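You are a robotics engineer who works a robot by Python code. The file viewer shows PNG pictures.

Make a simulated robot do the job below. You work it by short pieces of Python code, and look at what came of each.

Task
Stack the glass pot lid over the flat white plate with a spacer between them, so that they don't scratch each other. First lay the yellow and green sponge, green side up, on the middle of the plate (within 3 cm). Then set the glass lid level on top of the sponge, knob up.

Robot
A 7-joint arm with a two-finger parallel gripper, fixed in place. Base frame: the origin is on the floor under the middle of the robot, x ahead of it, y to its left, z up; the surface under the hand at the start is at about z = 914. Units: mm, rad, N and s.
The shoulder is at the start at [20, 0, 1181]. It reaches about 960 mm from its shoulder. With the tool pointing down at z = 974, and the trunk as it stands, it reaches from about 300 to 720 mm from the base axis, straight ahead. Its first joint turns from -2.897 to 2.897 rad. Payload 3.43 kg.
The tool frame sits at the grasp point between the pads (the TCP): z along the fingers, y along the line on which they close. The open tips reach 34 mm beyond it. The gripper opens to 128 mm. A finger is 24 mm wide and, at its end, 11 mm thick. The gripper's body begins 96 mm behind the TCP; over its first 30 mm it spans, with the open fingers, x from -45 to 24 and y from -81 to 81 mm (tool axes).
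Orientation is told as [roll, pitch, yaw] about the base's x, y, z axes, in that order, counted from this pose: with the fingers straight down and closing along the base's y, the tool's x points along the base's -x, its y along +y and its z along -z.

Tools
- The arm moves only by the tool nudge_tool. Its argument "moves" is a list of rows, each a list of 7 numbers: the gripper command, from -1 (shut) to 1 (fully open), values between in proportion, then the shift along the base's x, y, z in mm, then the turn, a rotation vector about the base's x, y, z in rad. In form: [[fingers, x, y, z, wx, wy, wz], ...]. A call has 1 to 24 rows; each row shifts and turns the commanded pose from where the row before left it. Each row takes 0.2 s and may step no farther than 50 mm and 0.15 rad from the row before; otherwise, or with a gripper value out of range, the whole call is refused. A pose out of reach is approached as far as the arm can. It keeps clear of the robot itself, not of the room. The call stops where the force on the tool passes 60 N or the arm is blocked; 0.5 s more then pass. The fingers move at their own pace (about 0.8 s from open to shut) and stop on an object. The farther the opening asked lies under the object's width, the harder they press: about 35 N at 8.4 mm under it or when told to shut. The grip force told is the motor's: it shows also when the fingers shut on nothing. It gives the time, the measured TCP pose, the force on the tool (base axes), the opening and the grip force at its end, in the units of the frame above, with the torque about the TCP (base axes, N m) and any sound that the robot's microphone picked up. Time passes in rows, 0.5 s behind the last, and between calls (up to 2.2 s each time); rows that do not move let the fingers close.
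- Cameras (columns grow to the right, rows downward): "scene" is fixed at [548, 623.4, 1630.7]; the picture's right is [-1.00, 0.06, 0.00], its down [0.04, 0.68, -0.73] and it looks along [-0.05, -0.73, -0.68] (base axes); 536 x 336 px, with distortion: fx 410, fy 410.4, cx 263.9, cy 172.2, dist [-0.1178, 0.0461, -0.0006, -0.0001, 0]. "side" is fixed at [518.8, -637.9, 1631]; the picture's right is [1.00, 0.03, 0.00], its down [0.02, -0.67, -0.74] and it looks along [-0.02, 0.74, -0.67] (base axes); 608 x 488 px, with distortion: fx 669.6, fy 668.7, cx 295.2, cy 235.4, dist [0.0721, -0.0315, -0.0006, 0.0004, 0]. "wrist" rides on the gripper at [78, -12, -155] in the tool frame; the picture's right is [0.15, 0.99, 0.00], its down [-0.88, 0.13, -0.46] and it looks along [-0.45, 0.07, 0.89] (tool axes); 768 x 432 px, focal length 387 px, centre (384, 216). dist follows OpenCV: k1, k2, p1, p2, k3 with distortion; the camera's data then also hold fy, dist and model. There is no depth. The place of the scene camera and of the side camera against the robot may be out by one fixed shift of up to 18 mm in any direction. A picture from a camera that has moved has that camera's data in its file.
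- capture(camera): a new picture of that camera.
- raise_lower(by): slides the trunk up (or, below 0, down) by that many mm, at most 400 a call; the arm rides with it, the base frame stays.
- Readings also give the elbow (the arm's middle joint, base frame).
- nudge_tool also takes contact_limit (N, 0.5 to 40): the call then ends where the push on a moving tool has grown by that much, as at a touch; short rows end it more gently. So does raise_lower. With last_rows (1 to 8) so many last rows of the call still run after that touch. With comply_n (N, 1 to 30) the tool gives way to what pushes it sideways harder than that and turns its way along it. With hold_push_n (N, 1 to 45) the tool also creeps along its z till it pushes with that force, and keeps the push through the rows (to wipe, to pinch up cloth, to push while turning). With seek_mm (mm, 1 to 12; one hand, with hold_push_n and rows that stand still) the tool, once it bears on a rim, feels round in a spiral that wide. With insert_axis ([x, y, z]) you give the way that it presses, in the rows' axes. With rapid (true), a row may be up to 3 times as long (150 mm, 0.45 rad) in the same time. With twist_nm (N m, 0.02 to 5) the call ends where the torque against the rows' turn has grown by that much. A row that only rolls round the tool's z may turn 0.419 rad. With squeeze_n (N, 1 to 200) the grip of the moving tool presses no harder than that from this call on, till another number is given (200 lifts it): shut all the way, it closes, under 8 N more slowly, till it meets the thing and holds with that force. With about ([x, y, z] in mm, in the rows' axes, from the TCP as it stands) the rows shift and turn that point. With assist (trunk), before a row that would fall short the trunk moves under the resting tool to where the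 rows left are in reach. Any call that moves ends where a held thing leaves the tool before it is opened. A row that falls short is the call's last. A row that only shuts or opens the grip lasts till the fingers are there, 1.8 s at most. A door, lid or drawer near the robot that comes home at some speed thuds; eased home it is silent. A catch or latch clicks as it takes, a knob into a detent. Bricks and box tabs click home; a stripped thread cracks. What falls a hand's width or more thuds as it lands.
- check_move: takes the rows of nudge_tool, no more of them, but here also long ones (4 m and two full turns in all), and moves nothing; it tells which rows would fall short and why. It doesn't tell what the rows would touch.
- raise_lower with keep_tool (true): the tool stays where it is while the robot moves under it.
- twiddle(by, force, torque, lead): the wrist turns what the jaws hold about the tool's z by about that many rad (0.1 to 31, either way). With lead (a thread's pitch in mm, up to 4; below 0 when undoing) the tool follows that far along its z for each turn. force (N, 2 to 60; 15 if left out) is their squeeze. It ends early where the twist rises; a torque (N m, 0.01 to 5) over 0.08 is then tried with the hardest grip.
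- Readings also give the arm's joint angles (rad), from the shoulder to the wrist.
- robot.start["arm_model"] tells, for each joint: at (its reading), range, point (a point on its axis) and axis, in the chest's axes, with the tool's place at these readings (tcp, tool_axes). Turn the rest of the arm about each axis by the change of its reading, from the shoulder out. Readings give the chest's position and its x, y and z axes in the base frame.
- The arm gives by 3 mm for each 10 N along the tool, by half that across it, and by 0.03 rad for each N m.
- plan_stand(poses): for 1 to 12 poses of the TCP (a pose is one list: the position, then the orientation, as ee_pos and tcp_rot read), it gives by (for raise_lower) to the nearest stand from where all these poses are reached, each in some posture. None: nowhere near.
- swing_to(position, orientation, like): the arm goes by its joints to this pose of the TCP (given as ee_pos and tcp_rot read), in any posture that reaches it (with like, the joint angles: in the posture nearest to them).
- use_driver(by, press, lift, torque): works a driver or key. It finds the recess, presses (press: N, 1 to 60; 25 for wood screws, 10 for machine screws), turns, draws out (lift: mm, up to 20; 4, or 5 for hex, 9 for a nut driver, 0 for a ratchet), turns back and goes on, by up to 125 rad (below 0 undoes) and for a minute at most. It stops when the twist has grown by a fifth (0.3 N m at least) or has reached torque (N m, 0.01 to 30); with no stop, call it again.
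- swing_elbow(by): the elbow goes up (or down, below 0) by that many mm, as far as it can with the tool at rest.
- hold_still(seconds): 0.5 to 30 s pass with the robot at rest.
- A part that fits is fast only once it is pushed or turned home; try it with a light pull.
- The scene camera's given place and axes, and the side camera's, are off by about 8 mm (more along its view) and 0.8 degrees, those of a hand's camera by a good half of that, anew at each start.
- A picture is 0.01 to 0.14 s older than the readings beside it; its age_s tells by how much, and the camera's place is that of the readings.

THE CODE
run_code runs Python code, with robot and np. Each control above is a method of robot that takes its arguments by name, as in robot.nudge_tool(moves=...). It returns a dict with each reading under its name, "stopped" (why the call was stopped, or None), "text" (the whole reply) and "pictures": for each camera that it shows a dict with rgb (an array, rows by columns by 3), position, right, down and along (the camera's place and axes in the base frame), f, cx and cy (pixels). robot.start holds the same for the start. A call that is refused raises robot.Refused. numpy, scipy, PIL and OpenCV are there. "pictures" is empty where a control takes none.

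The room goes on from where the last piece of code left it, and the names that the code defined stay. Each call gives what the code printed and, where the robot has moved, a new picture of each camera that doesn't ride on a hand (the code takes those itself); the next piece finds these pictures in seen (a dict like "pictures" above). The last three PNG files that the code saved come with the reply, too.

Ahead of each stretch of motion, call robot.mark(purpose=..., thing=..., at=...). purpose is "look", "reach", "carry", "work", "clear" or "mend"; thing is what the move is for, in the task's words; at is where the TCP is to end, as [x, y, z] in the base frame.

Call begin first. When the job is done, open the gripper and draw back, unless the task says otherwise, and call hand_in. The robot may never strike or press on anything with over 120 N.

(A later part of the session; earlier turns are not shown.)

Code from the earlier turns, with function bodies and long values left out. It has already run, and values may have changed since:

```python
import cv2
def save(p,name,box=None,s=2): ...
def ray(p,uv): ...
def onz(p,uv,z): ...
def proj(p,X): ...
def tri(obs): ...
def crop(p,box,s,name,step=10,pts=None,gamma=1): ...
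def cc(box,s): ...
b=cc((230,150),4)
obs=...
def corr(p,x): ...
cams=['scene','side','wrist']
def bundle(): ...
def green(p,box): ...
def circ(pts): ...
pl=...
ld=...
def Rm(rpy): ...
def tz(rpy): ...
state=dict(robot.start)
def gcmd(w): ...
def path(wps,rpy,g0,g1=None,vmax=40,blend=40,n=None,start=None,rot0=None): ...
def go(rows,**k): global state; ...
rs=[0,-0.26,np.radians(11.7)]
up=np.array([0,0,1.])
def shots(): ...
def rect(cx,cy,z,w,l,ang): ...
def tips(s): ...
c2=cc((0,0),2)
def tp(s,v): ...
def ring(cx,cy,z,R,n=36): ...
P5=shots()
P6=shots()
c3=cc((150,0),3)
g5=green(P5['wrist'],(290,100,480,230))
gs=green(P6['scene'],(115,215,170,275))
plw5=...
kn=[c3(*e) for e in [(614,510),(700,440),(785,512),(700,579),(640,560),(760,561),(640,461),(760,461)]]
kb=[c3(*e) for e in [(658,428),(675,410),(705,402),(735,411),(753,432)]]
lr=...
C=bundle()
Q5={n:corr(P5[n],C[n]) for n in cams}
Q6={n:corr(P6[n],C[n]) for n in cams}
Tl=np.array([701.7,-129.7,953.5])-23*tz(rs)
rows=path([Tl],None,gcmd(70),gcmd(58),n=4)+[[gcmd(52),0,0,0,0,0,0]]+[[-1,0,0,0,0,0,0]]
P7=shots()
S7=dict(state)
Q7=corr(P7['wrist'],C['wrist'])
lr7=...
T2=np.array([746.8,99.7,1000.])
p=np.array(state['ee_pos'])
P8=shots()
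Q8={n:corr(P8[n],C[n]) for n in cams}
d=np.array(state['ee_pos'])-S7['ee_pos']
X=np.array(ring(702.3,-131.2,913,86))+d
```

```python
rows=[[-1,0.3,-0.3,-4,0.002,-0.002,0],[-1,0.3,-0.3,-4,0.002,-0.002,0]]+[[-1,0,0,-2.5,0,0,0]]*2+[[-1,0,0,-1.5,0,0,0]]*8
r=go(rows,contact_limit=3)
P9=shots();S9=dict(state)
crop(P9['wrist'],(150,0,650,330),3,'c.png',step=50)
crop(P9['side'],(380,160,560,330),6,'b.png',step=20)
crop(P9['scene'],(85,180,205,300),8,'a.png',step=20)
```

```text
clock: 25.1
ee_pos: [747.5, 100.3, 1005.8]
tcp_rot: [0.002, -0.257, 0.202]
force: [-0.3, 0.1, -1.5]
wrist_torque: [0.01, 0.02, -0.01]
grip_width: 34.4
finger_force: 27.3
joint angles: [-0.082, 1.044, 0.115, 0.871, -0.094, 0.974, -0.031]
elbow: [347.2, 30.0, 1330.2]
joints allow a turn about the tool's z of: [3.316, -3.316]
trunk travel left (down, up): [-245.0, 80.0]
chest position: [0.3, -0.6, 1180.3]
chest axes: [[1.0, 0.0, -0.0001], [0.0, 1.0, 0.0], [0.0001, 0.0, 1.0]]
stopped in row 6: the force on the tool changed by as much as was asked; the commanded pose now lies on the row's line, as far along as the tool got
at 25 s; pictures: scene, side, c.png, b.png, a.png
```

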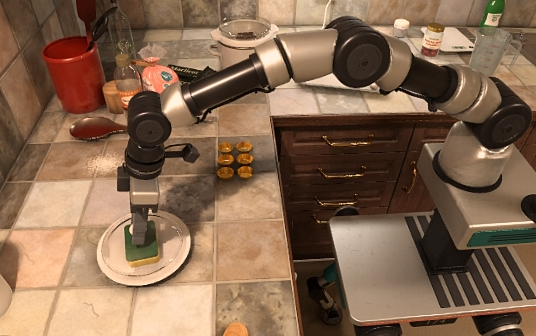

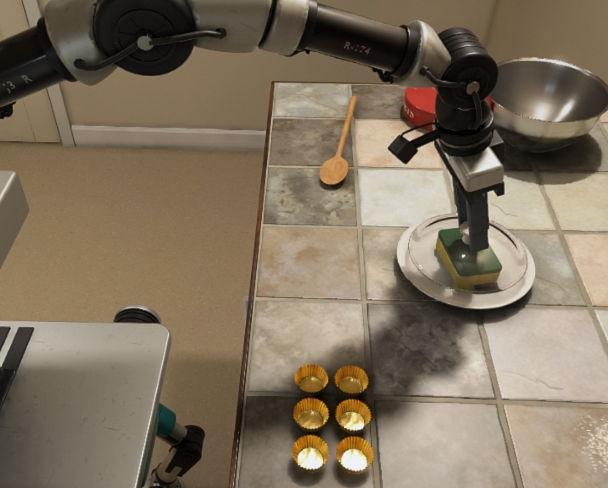

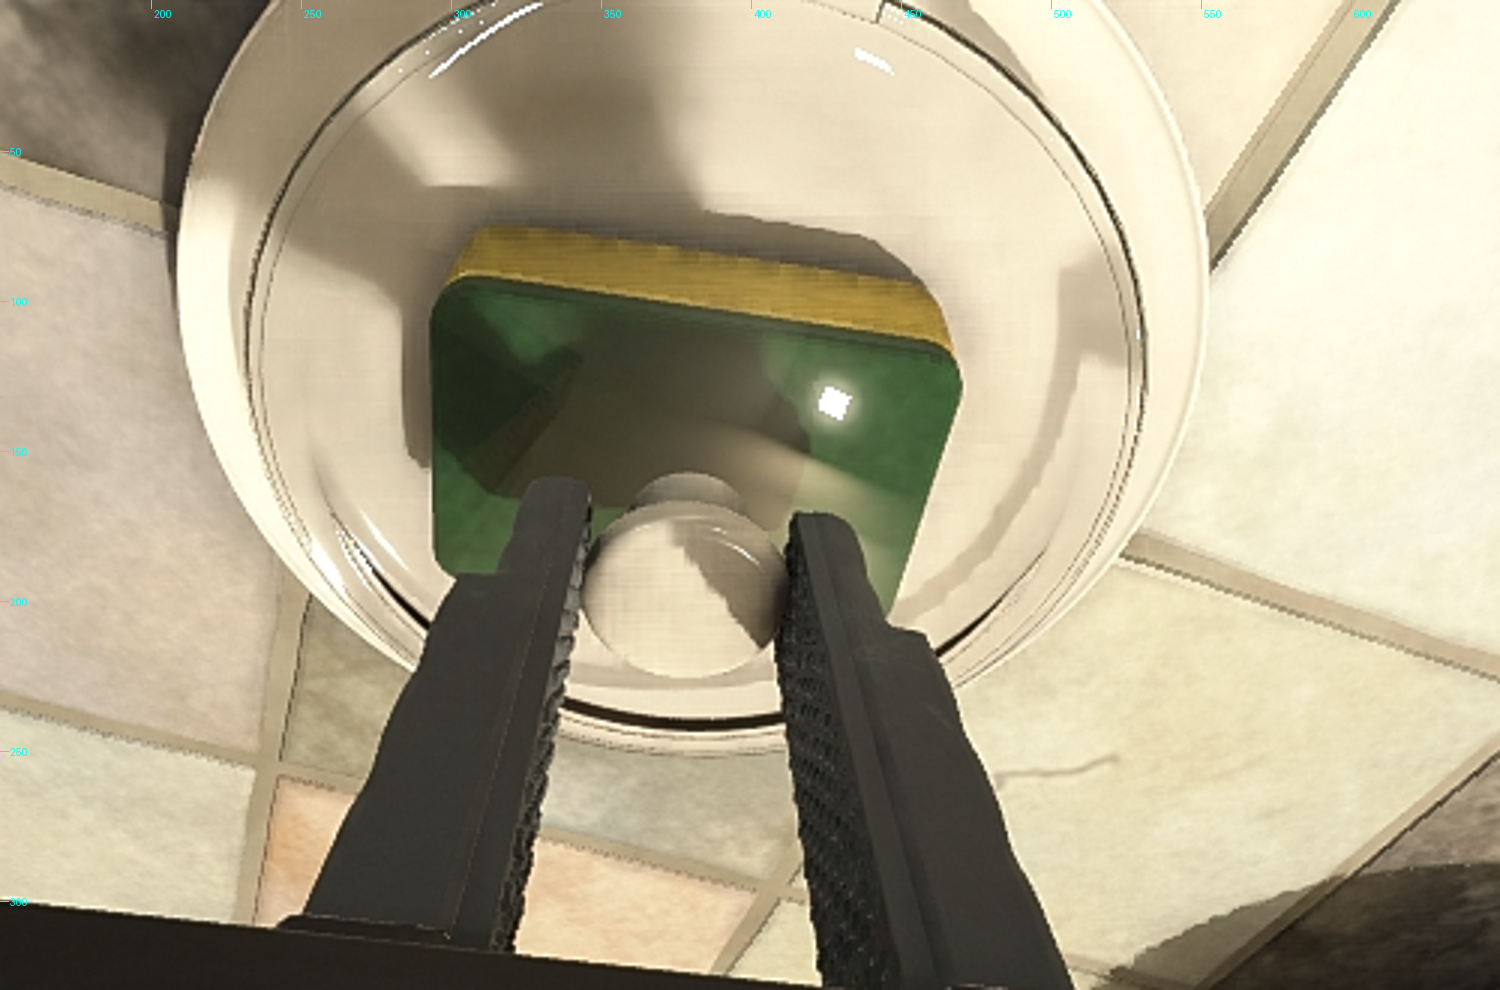

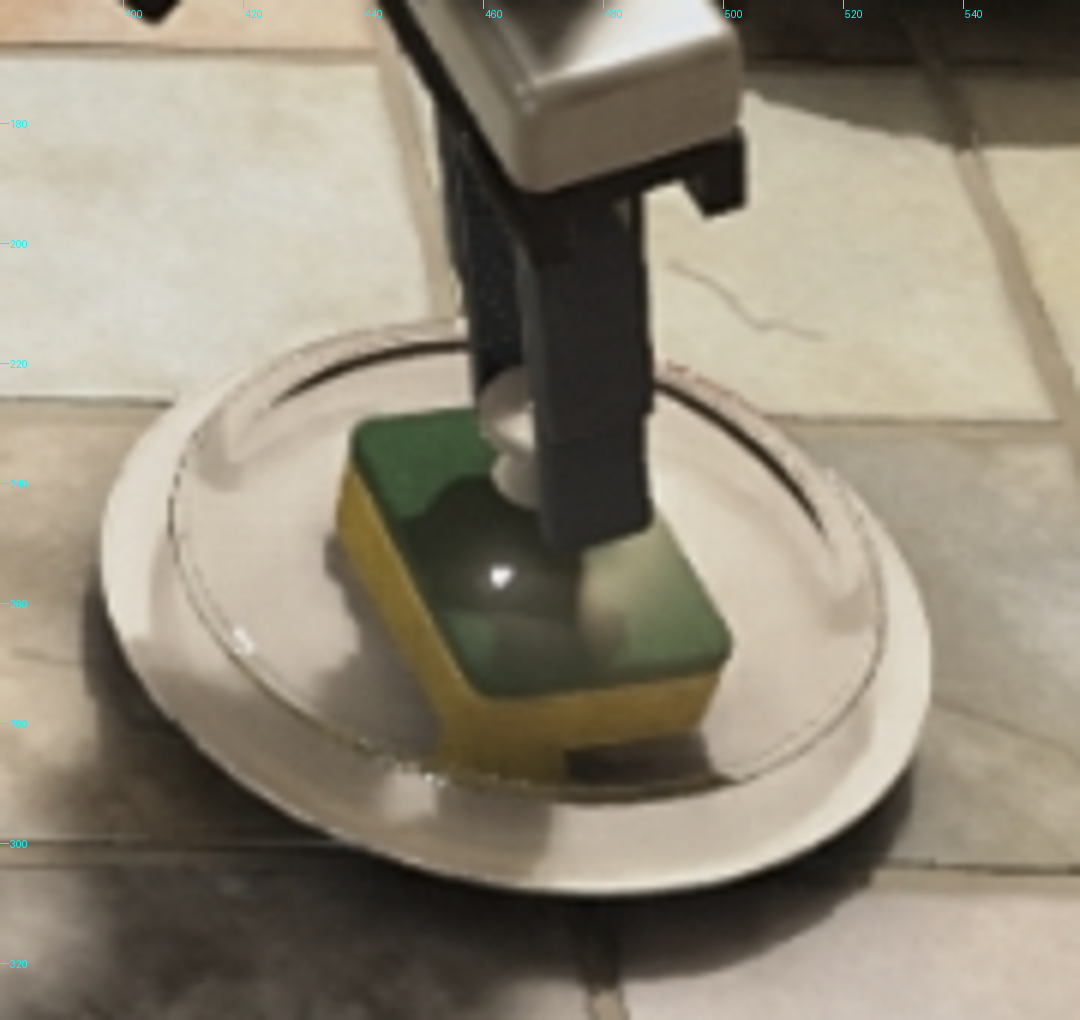

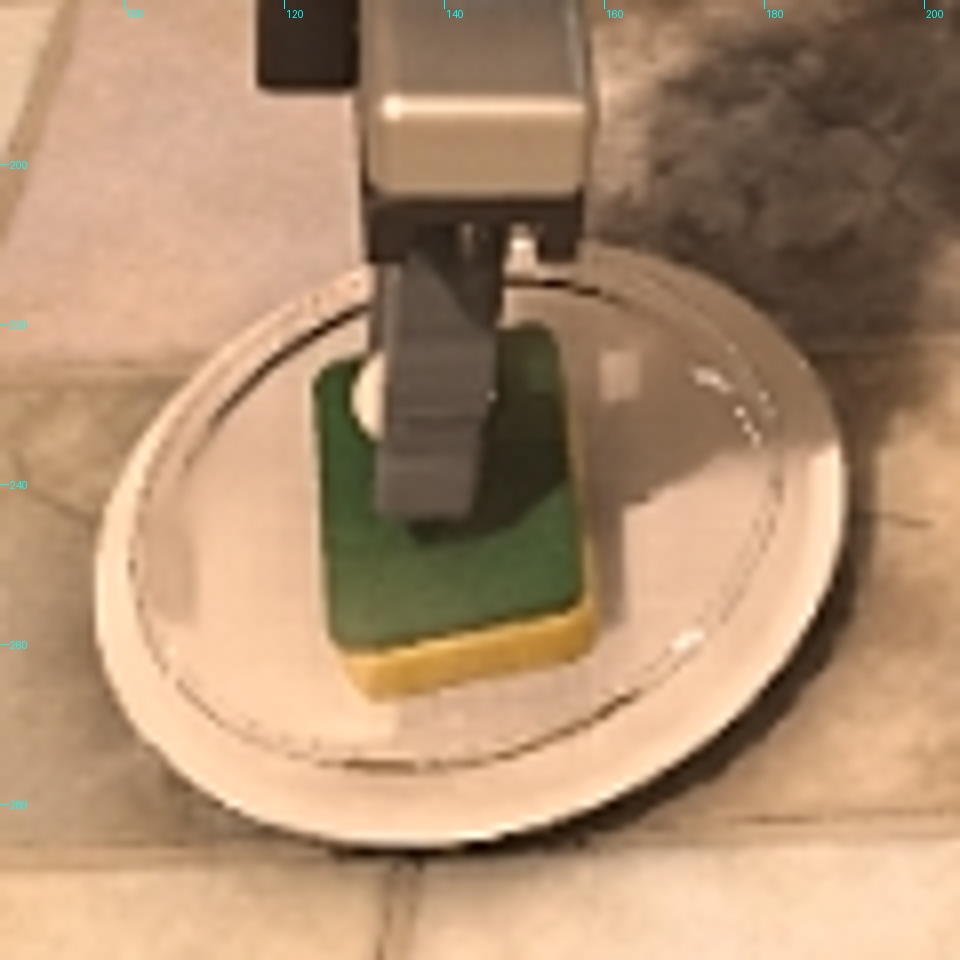

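```python
p=np.array(state['ee_pos'])
end=p-120*tz(rs)+np.array([-45,-5,10])
robot.mark(purpose='clear',thing='glass pot lid',at=[float(e) for e in end])
g=gcmd(70)
rows=[[-1,0,0,-1.0,0,0,0],[-1,0,0,-0.5,0,0,0],[-1,0,0,0,0,0,0],[g,0,0,0,0,0,0]]+path([p-70*tz(rs),end],None,g,1,n=7,start=p-1.5*up)
r=go(rows)
PA=shots()
QA={n:corr(PA[n],C[n]) for n in cams}
X=ring(752.5,101.5,941,85.8)+[[752.5,101.5,986]]
crop(PA['wrist'],(220,60,560,310),4,'c.png',step=50,pts=proj(QA['wrist'],X))
crop(PA['side'],(380,180,560,330),7,'b.png',step=20,pts=proj(QA['side'],X))
crop(PA['scene'],(85,190,205,300),9,'a.png',step=20,pts=proj(QA['scene'],X))
```

```text
clock: 27.9
ee_pos: [671.4, 90.1, 1131.5]
tcp_rot: [0.003, -0.26, 0.203]
force: [-0.4, 0.0, -0.3]
wrist_torque: [-0.04, 0.01, -0.02]
grip_width: 127.9
finger_force: 0.0
joint angles: [-0.054, 0.66, 0.127, 1.216, -0.072, 1.011, -0.028]
elbow: [267.9, 17.2, 1442.9]
joints allow a turn about the tool's z of: [3.491, -3.316]
trunk travel left (down, up): [-245.0, 80.0]
chest position: [0.2, -0.6, 1180.3]
chest axes: [[1.0, 0.0, 0.0], [0.0, 1.0, 0.0], [0.0, 0.0, 1.0]]
at 28 s; pictures: scene, side, c.png, b.png, a.png
```

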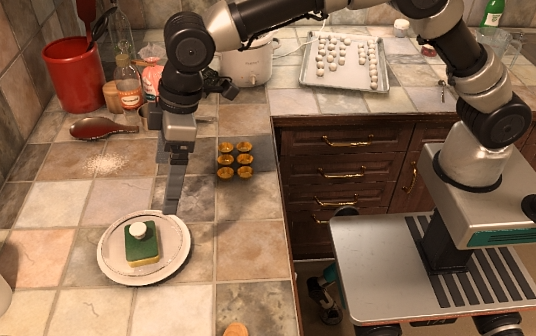

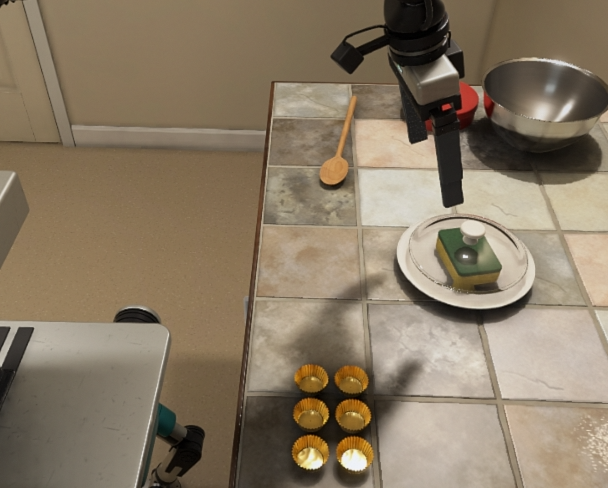

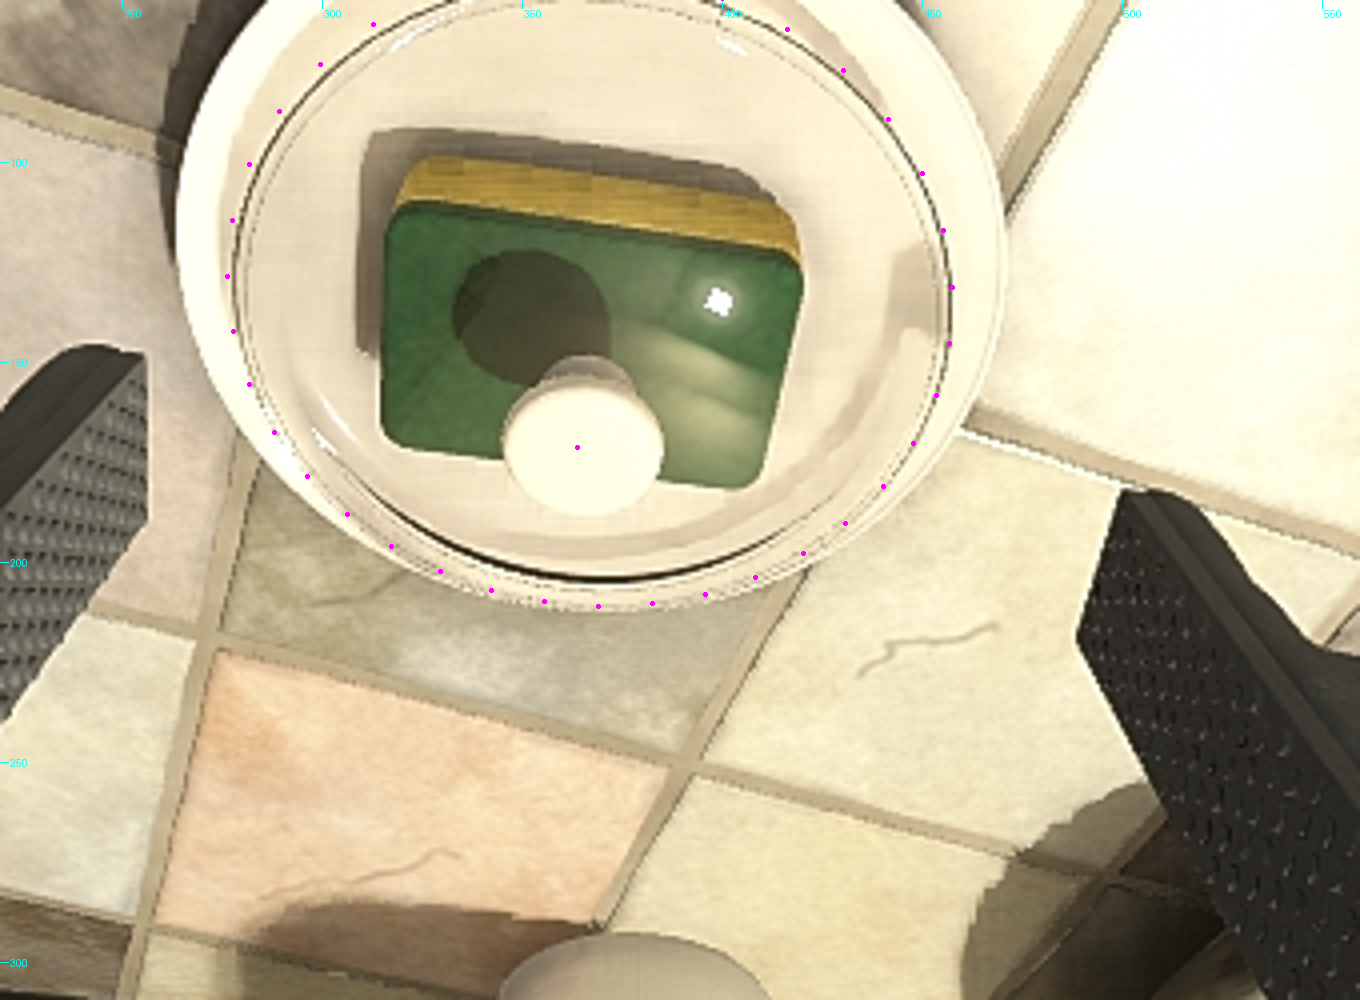

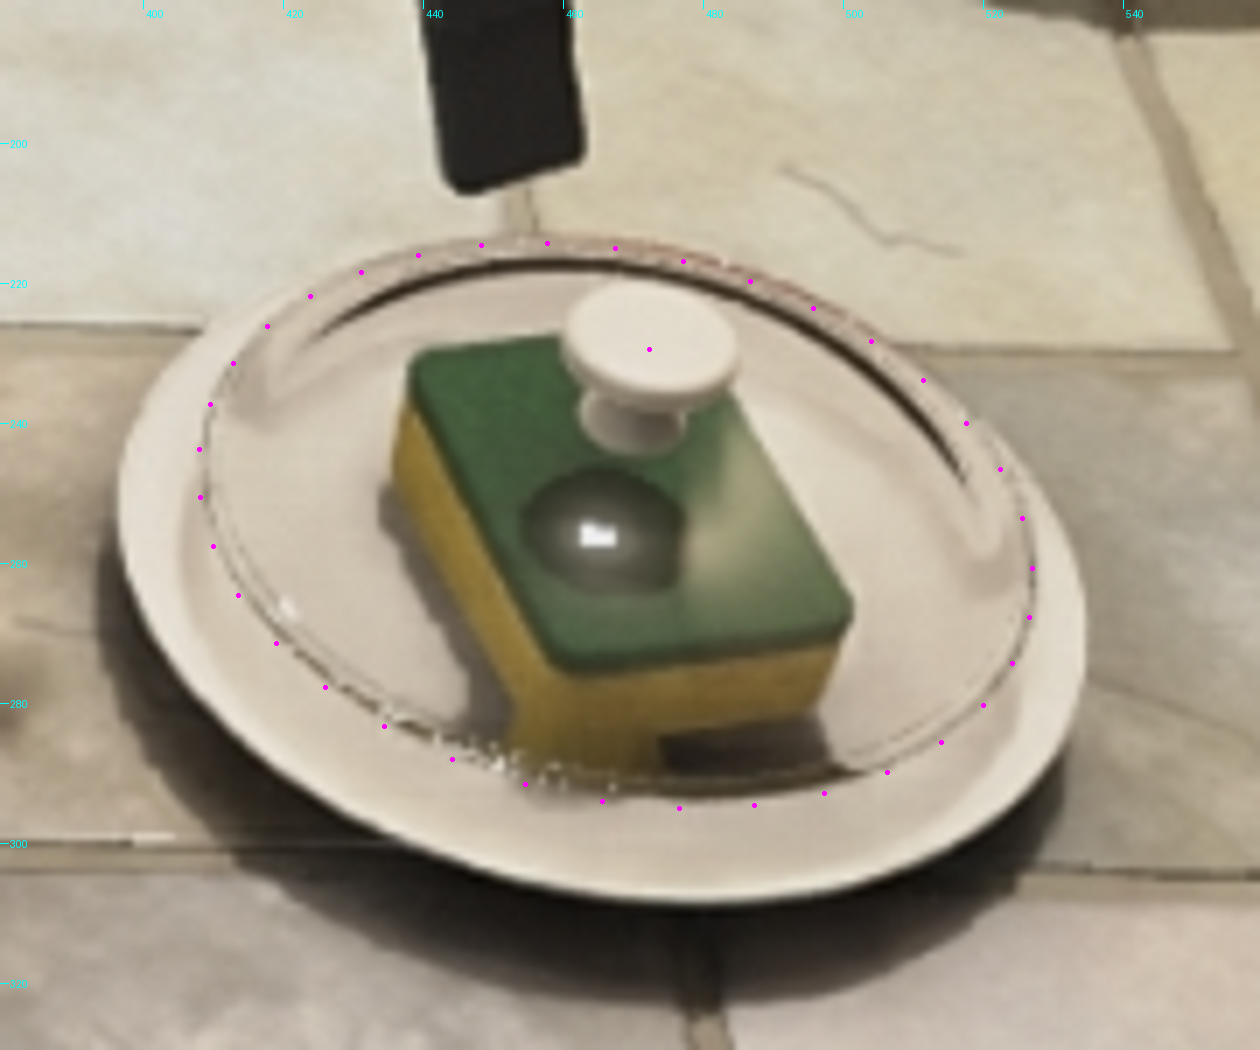

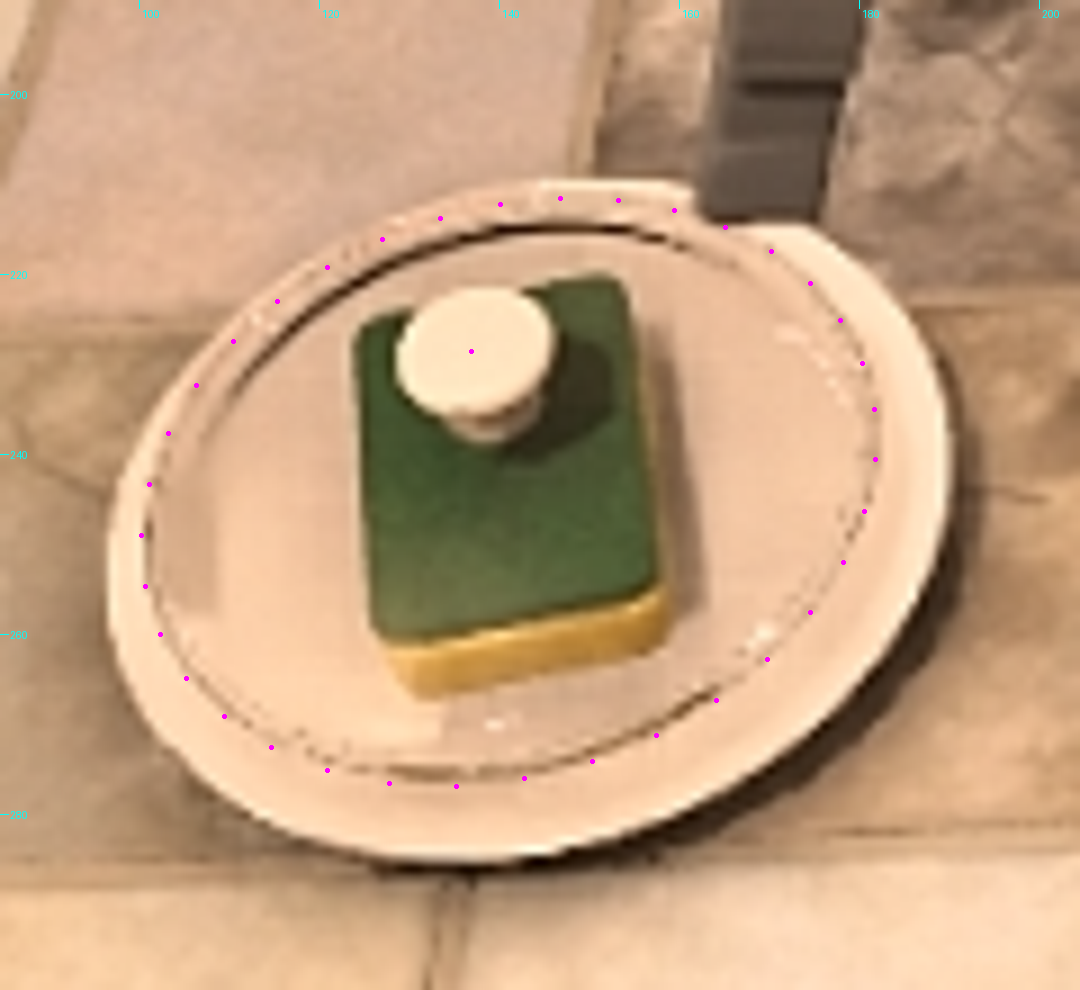

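Request:
hand_in()

```text
Handed in.
```

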